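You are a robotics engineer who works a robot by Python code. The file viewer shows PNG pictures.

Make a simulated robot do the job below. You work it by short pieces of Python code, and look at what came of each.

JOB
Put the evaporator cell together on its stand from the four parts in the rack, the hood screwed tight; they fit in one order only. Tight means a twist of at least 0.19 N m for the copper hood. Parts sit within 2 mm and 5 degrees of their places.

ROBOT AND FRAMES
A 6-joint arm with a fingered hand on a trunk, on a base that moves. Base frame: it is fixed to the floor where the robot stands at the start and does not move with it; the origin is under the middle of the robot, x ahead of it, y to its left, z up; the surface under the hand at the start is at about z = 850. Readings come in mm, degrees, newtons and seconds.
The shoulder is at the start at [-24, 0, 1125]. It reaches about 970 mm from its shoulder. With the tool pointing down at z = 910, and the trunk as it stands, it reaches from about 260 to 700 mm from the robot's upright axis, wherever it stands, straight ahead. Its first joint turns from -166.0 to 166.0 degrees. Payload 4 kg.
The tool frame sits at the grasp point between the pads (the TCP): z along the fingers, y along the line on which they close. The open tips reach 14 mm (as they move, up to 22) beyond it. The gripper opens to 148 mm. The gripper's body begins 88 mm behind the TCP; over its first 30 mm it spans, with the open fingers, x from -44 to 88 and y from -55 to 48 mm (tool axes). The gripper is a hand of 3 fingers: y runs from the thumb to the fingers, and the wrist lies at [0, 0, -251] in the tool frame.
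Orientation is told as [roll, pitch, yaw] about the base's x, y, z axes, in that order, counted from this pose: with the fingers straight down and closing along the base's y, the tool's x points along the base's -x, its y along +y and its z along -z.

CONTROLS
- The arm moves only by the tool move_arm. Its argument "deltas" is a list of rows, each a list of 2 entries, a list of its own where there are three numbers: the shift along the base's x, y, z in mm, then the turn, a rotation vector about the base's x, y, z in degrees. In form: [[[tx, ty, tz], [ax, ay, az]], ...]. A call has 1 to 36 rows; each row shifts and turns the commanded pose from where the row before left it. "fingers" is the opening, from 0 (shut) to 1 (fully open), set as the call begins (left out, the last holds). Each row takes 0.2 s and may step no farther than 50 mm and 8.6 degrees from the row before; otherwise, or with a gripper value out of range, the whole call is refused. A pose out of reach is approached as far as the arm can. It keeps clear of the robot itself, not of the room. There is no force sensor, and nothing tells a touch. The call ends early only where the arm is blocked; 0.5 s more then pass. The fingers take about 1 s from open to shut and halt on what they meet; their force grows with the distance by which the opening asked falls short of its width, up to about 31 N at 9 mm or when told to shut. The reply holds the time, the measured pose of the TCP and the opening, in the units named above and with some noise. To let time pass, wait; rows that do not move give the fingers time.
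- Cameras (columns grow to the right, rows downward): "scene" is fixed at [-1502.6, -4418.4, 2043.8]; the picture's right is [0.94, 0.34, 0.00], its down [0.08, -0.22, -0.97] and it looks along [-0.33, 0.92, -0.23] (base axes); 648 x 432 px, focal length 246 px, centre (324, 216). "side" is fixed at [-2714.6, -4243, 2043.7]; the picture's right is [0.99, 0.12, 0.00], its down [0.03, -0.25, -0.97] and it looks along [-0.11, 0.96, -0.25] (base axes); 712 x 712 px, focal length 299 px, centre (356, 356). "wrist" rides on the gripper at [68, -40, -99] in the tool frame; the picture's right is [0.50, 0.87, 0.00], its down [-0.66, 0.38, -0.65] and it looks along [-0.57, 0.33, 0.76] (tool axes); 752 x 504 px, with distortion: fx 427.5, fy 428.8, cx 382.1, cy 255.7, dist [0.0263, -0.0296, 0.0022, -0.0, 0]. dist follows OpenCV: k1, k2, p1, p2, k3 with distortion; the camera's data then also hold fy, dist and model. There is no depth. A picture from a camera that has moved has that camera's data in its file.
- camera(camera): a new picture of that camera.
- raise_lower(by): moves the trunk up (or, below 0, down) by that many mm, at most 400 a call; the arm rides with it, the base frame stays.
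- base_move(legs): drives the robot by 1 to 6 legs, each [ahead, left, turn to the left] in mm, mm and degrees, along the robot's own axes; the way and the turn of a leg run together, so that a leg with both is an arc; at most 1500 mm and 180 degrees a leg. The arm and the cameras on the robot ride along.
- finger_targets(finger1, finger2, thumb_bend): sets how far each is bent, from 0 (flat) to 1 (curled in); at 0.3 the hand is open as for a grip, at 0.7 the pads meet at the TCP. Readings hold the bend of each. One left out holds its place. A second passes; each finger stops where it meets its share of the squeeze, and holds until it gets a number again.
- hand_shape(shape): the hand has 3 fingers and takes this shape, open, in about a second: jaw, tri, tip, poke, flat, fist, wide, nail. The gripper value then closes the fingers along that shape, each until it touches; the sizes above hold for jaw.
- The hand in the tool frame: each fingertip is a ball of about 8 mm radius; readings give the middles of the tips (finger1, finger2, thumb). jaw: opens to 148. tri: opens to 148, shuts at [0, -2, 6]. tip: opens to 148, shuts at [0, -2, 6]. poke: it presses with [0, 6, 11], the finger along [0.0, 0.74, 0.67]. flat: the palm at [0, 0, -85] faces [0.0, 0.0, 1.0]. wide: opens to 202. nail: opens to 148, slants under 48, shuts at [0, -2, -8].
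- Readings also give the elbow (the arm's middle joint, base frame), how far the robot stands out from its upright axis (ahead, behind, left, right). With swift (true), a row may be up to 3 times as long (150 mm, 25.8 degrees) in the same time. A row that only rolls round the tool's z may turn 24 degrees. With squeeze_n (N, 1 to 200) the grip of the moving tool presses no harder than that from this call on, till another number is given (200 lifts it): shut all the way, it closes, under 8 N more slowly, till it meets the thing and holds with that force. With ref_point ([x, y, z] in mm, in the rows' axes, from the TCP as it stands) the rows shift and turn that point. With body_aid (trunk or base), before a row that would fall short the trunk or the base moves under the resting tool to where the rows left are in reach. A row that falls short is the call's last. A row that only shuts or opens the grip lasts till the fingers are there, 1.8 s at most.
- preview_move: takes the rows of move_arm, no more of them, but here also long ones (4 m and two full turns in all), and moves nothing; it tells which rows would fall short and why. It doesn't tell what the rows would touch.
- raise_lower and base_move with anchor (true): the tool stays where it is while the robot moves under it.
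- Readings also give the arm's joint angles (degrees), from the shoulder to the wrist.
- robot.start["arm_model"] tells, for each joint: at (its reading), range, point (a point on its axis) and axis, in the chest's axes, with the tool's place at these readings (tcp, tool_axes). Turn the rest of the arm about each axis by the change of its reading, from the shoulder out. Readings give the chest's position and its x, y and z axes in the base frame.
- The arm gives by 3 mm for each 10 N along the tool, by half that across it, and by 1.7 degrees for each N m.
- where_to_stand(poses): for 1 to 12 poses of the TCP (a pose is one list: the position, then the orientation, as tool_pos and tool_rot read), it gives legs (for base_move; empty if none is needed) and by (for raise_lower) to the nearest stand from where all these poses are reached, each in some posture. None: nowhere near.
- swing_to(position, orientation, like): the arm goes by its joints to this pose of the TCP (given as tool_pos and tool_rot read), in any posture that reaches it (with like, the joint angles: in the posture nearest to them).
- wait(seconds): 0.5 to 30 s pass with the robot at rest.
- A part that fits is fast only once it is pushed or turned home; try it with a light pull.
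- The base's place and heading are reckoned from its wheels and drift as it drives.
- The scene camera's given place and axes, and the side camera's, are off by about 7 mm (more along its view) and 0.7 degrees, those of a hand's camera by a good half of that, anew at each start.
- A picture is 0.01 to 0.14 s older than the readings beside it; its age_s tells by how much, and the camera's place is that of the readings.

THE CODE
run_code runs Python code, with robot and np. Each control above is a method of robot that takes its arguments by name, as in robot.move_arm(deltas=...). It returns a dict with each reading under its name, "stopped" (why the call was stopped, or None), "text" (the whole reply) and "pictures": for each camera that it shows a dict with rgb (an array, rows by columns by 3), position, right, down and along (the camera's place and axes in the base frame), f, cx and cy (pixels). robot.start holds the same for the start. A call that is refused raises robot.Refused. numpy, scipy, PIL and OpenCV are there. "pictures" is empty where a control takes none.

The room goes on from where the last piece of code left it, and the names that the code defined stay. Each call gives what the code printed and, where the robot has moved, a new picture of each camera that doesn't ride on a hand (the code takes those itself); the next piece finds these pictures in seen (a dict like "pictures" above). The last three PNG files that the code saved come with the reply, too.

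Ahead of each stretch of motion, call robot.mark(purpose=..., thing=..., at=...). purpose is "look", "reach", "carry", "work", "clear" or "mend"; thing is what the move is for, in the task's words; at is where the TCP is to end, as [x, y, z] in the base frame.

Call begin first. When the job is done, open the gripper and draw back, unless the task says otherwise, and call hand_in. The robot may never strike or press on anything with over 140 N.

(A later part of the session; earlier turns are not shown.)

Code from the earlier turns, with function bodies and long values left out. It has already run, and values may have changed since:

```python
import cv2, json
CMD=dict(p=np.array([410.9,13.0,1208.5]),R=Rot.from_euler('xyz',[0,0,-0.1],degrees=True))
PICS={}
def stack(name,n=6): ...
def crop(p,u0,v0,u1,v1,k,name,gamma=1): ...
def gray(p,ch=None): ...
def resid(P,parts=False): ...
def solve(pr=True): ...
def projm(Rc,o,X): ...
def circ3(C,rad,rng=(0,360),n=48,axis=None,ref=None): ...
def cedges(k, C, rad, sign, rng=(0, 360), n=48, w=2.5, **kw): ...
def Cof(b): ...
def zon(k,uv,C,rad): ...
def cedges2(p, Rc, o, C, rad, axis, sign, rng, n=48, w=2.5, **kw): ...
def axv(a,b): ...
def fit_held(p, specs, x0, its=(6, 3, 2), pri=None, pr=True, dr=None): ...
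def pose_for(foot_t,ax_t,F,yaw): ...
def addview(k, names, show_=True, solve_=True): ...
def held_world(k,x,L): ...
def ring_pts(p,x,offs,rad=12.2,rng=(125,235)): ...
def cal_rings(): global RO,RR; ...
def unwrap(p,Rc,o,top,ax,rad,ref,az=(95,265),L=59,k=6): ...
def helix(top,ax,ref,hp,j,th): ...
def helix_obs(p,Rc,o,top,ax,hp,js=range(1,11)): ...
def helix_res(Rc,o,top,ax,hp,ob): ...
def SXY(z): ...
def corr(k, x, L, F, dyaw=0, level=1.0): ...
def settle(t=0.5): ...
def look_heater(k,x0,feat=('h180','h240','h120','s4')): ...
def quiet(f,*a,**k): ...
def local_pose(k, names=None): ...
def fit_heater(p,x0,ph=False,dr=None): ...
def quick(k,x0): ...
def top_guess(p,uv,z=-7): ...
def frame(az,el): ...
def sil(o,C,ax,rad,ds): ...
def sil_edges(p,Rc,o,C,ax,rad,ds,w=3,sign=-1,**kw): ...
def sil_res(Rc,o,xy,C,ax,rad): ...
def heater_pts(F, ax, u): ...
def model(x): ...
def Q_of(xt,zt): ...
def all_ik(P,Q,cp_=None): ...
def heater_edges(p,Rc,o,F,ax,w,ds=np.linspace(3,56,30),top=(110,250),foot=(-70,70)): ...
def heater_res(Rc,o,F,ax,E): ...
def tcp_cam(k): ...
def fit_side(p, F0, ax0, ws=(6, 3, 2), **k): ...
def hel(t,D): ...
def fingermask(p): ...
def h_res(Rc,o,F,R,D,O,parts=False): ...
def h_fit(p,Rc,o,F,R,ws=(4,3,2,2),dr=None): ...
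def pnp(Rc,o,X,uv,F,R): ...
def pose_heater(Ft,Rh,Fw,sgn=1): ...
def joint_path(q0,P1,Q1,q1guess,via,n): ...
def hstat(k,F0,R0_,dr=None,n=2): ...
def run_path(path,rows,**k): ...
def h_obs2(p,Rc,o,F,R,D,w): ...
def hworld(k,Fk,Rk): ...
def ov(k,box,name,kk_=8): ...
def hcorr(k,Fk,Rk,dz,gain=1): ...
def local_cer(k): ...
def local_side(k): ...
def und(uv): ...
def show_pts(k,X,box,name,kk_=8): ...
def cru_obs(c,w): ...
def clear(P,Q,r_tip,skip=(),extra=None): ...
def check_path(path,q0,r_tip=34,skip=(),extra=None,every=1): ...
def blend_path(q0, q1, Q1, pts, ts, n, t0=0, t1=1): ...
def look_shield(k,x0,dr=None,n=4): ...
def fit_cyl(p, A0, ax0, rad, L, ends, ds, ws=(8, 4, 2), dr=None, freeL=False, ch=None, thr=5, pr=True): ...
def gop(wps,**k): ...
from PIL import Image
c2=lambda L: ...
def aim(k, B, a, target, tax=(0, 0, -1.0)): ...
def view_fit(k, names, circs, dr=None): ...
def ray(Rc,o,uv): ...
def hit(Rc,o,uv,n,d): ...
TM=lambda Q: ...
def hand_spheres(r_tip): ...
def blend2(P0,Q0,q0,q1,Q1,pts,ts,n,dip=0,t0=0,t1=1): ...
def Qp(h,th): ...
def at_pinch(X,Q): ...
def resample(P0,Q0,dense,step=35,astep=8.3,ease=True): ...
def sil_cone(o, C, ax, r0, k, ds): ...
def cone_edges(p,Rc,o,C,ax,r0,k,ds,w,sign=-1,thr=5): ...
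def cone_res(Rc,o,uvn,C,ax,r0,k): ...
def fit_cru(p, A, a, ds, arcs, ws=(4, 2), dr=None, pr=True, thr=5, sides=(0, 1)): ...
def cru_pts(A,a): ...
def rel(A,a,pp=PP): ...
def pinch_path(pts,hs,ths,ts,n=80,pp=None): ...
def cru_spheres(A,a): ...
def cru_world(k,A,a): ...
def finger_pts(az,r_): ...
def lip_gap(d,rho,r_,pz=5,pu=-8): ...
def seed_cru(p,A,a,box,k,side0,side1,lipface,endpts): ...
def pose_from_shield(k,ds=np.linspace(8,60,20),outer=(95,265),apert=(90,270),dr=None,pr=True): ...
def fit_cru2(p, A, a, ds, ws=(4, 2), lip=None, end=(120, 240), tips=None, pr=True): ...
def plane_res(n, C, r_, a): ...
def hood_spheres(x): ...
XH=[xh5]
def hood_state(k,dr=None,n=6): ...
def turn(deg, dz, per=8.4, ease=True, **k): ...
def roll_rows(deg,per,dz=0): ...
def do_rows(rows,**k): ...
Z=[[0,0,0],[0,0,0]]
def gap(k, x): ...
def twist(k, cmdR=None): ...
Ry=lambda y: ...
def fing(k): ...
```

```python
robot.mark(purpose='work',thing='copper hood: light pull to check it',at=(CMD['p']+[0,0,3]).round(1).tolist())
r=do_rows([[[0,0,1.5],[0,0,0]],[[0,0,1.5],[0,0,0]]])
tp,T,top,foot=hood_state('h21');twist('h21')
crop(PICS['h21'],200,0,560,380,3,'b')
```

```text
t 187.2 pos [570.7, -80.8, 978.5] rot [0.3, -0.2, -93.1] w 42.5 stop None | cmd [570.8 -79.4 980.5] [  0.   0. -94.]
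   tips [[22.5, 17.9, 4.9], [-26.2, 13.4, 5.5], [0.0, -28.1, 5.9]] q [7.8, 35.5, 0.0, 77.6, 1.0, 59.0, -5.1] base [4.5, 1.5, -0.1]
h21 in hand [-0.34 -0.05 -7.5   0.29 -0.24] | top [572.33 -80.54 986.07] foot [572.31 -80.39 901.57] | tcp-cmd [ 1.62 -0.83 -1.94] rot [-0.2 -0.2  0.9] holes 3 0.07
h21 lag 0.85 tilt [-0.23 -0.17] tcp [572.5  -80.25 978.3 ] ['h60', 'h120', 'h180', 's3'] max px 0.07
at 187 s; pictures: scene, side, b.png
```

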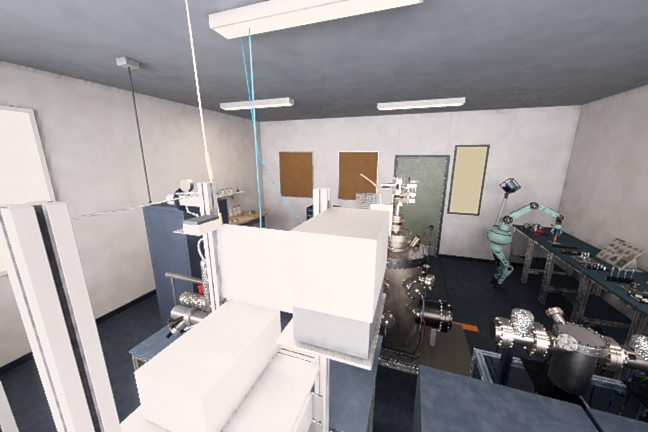

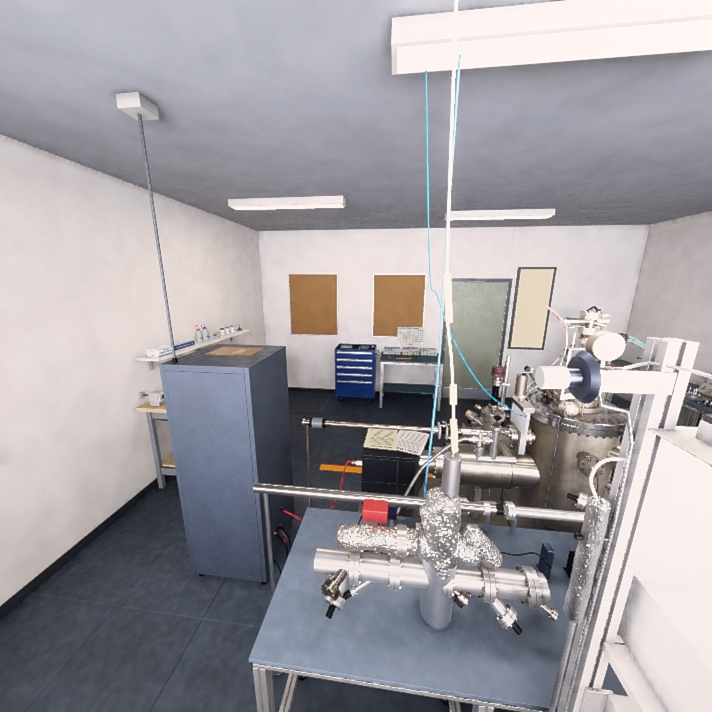

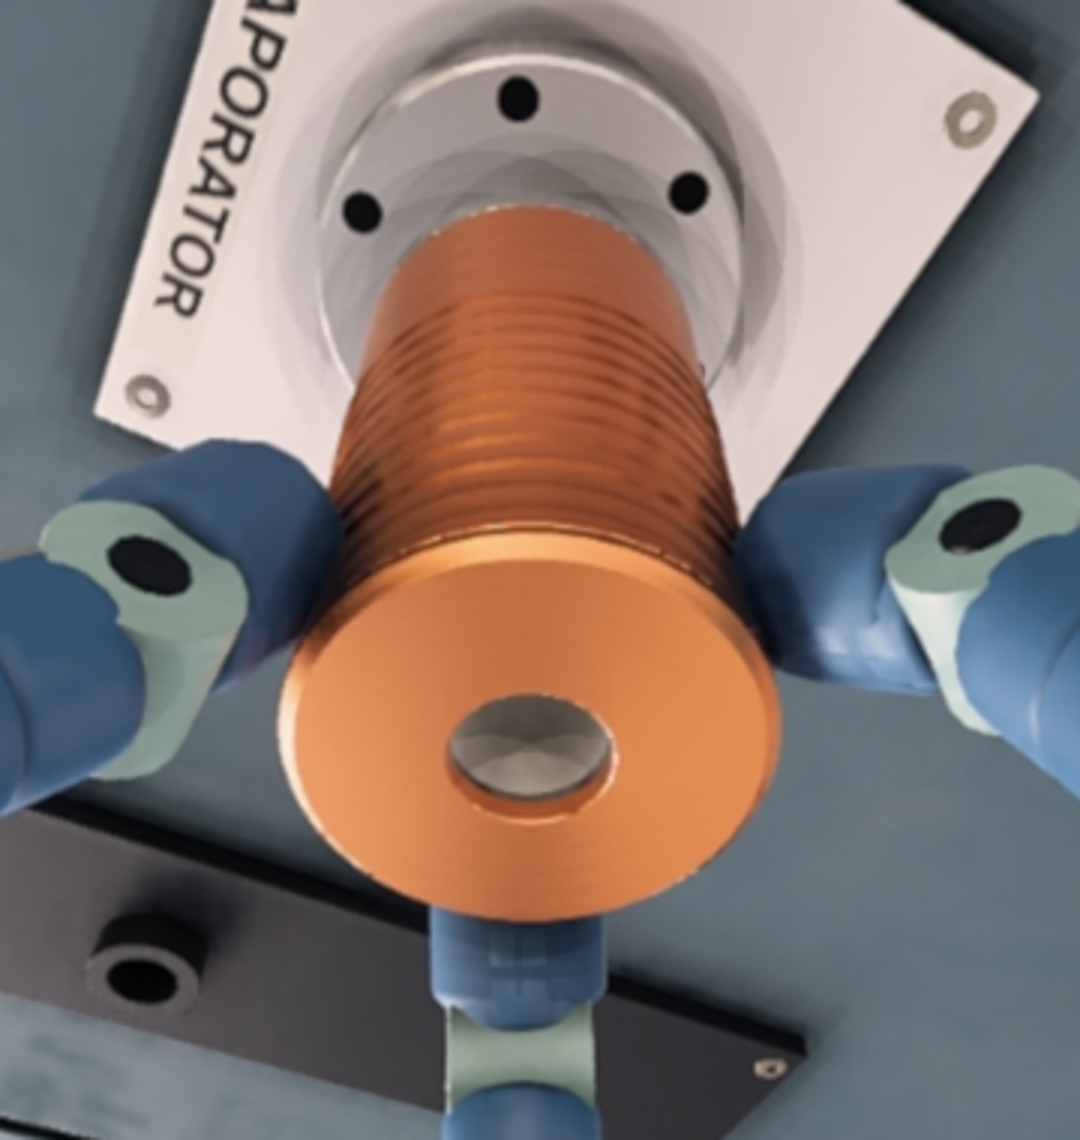

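```python
Pend=CMD['p']+[-35,0,115]
robot.mark(purpose='clear',thing='evaporator cell',at=Pend.round(1).tolist())
rows=[Z,[[0,0,2],[0,0,0]],[[0,0,10],[0,0,0]],[[0,0,22],[0,0,0]],[[-6,0,28],[0,0,0]],[[-12,0,26],[0,0,0]],[[-11,0,18],[0,0,0]],[[-6,0,9],[0,0,0]]]
r=do_rows(rows,fingers=0.8)
p=stack('end',6)
Image.fromarray(p['rgb']).resize((1504,1008),Image.LANCZOS).save('b.png')
twist('end')
```

```text
t 190.4 pos [535.9, -80.3, 1096.0] rot [0.3, -0.3, -93.6] w 116.3 stop None | cmd [ 535.8  -79.4 1095.5] [  0.   0. -94.]
   tips [[57.8, 34.7, 5.9], [-57.7, 33.1, 5.3], [0.6, -66.9, 6.2]] q [8.6, 23.7, 0.0, 78.1, 1.0, 70.3, -5.2] base [4.5, 1.5, -0.1]
pos sd [0. 0. 0.] dir sd [0. 0. 0.]
[ 502.1  -10.  1194.5] taken
end lag 0.28 tilt [-0.27 -0.17] tcp [ 537.72  -79.93 1096.14] ['h60', 'h120', 'h180', 's3'] max px 0.12
at 190 s; pictures: scene, side, b.png
```

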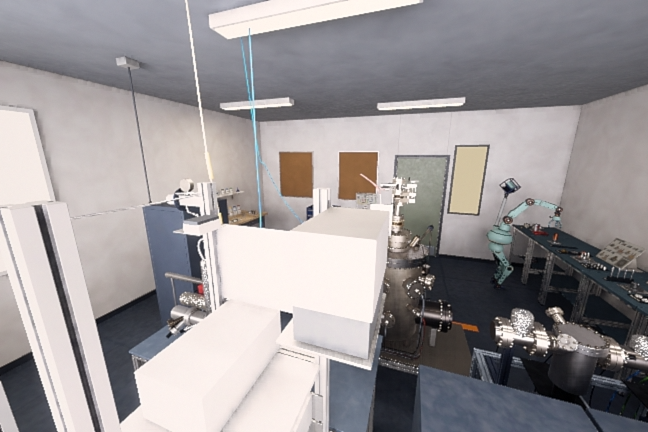

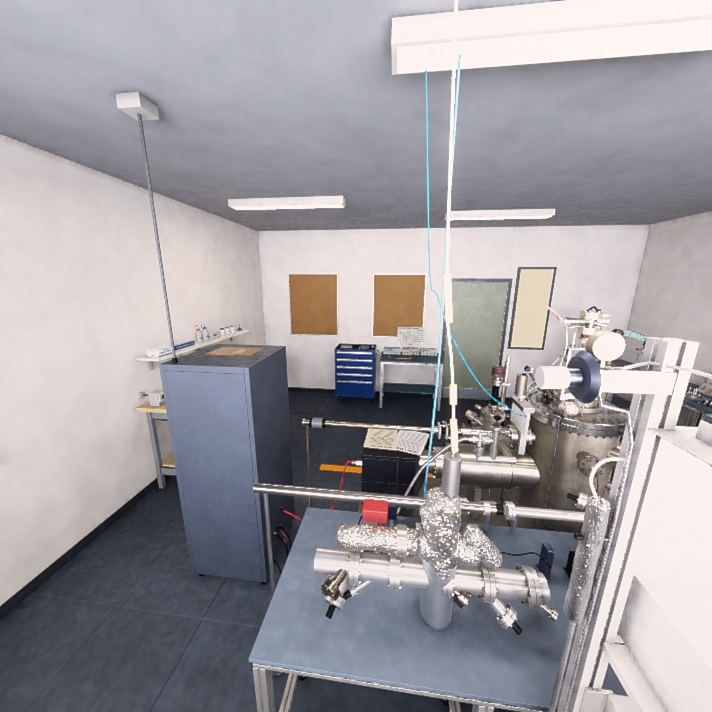

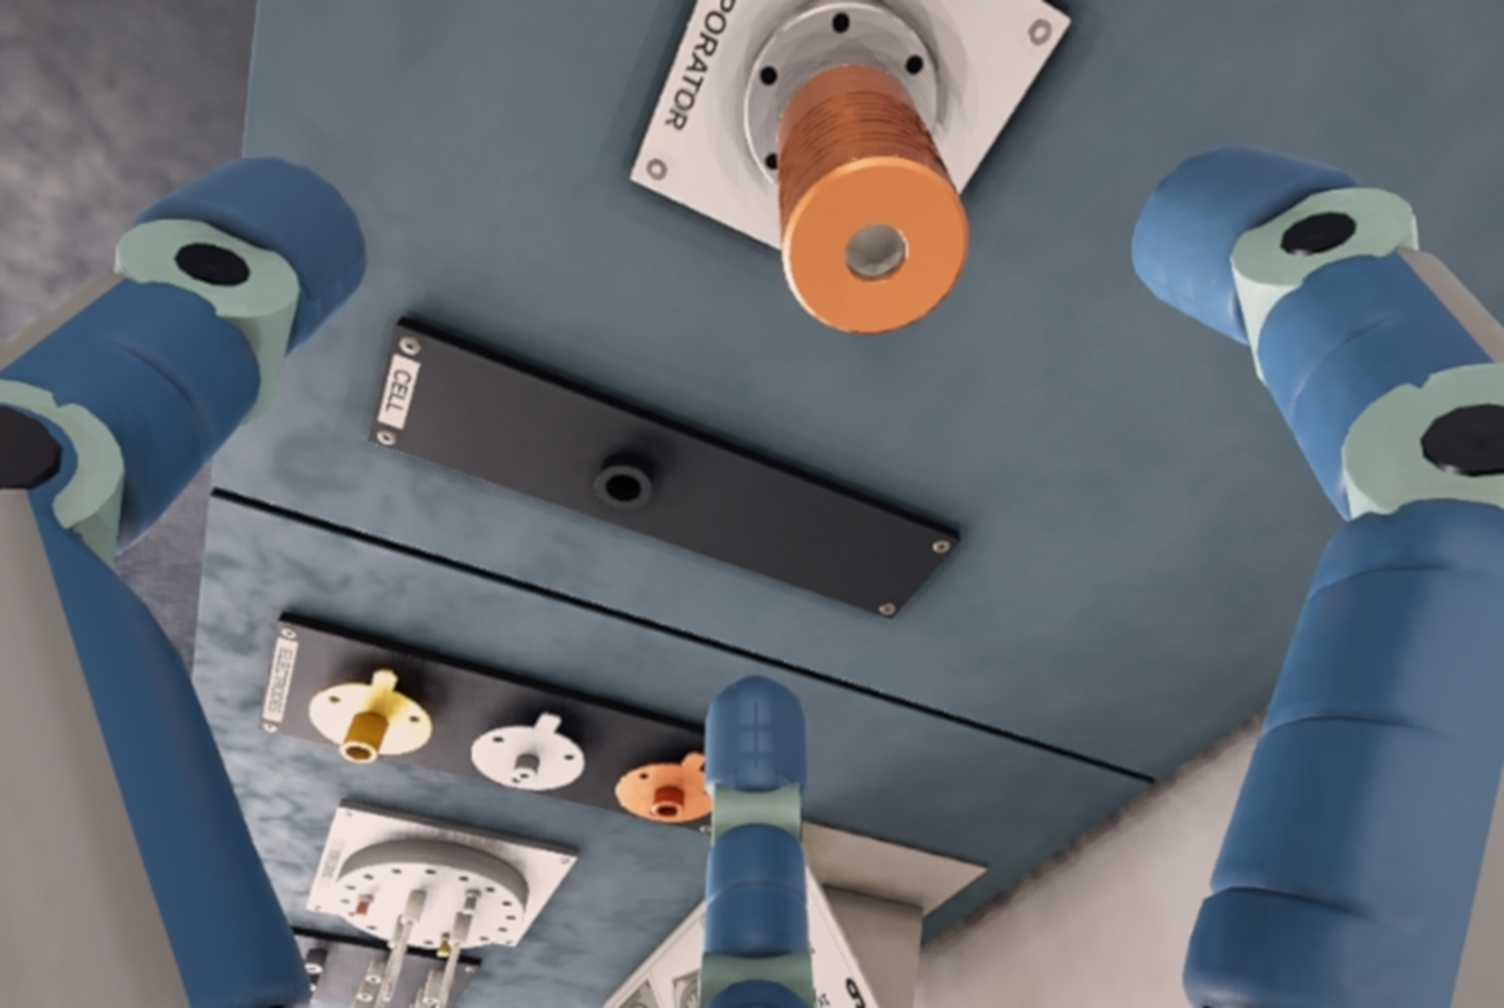

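Request:
hand_in()

```text
Handed in.
```

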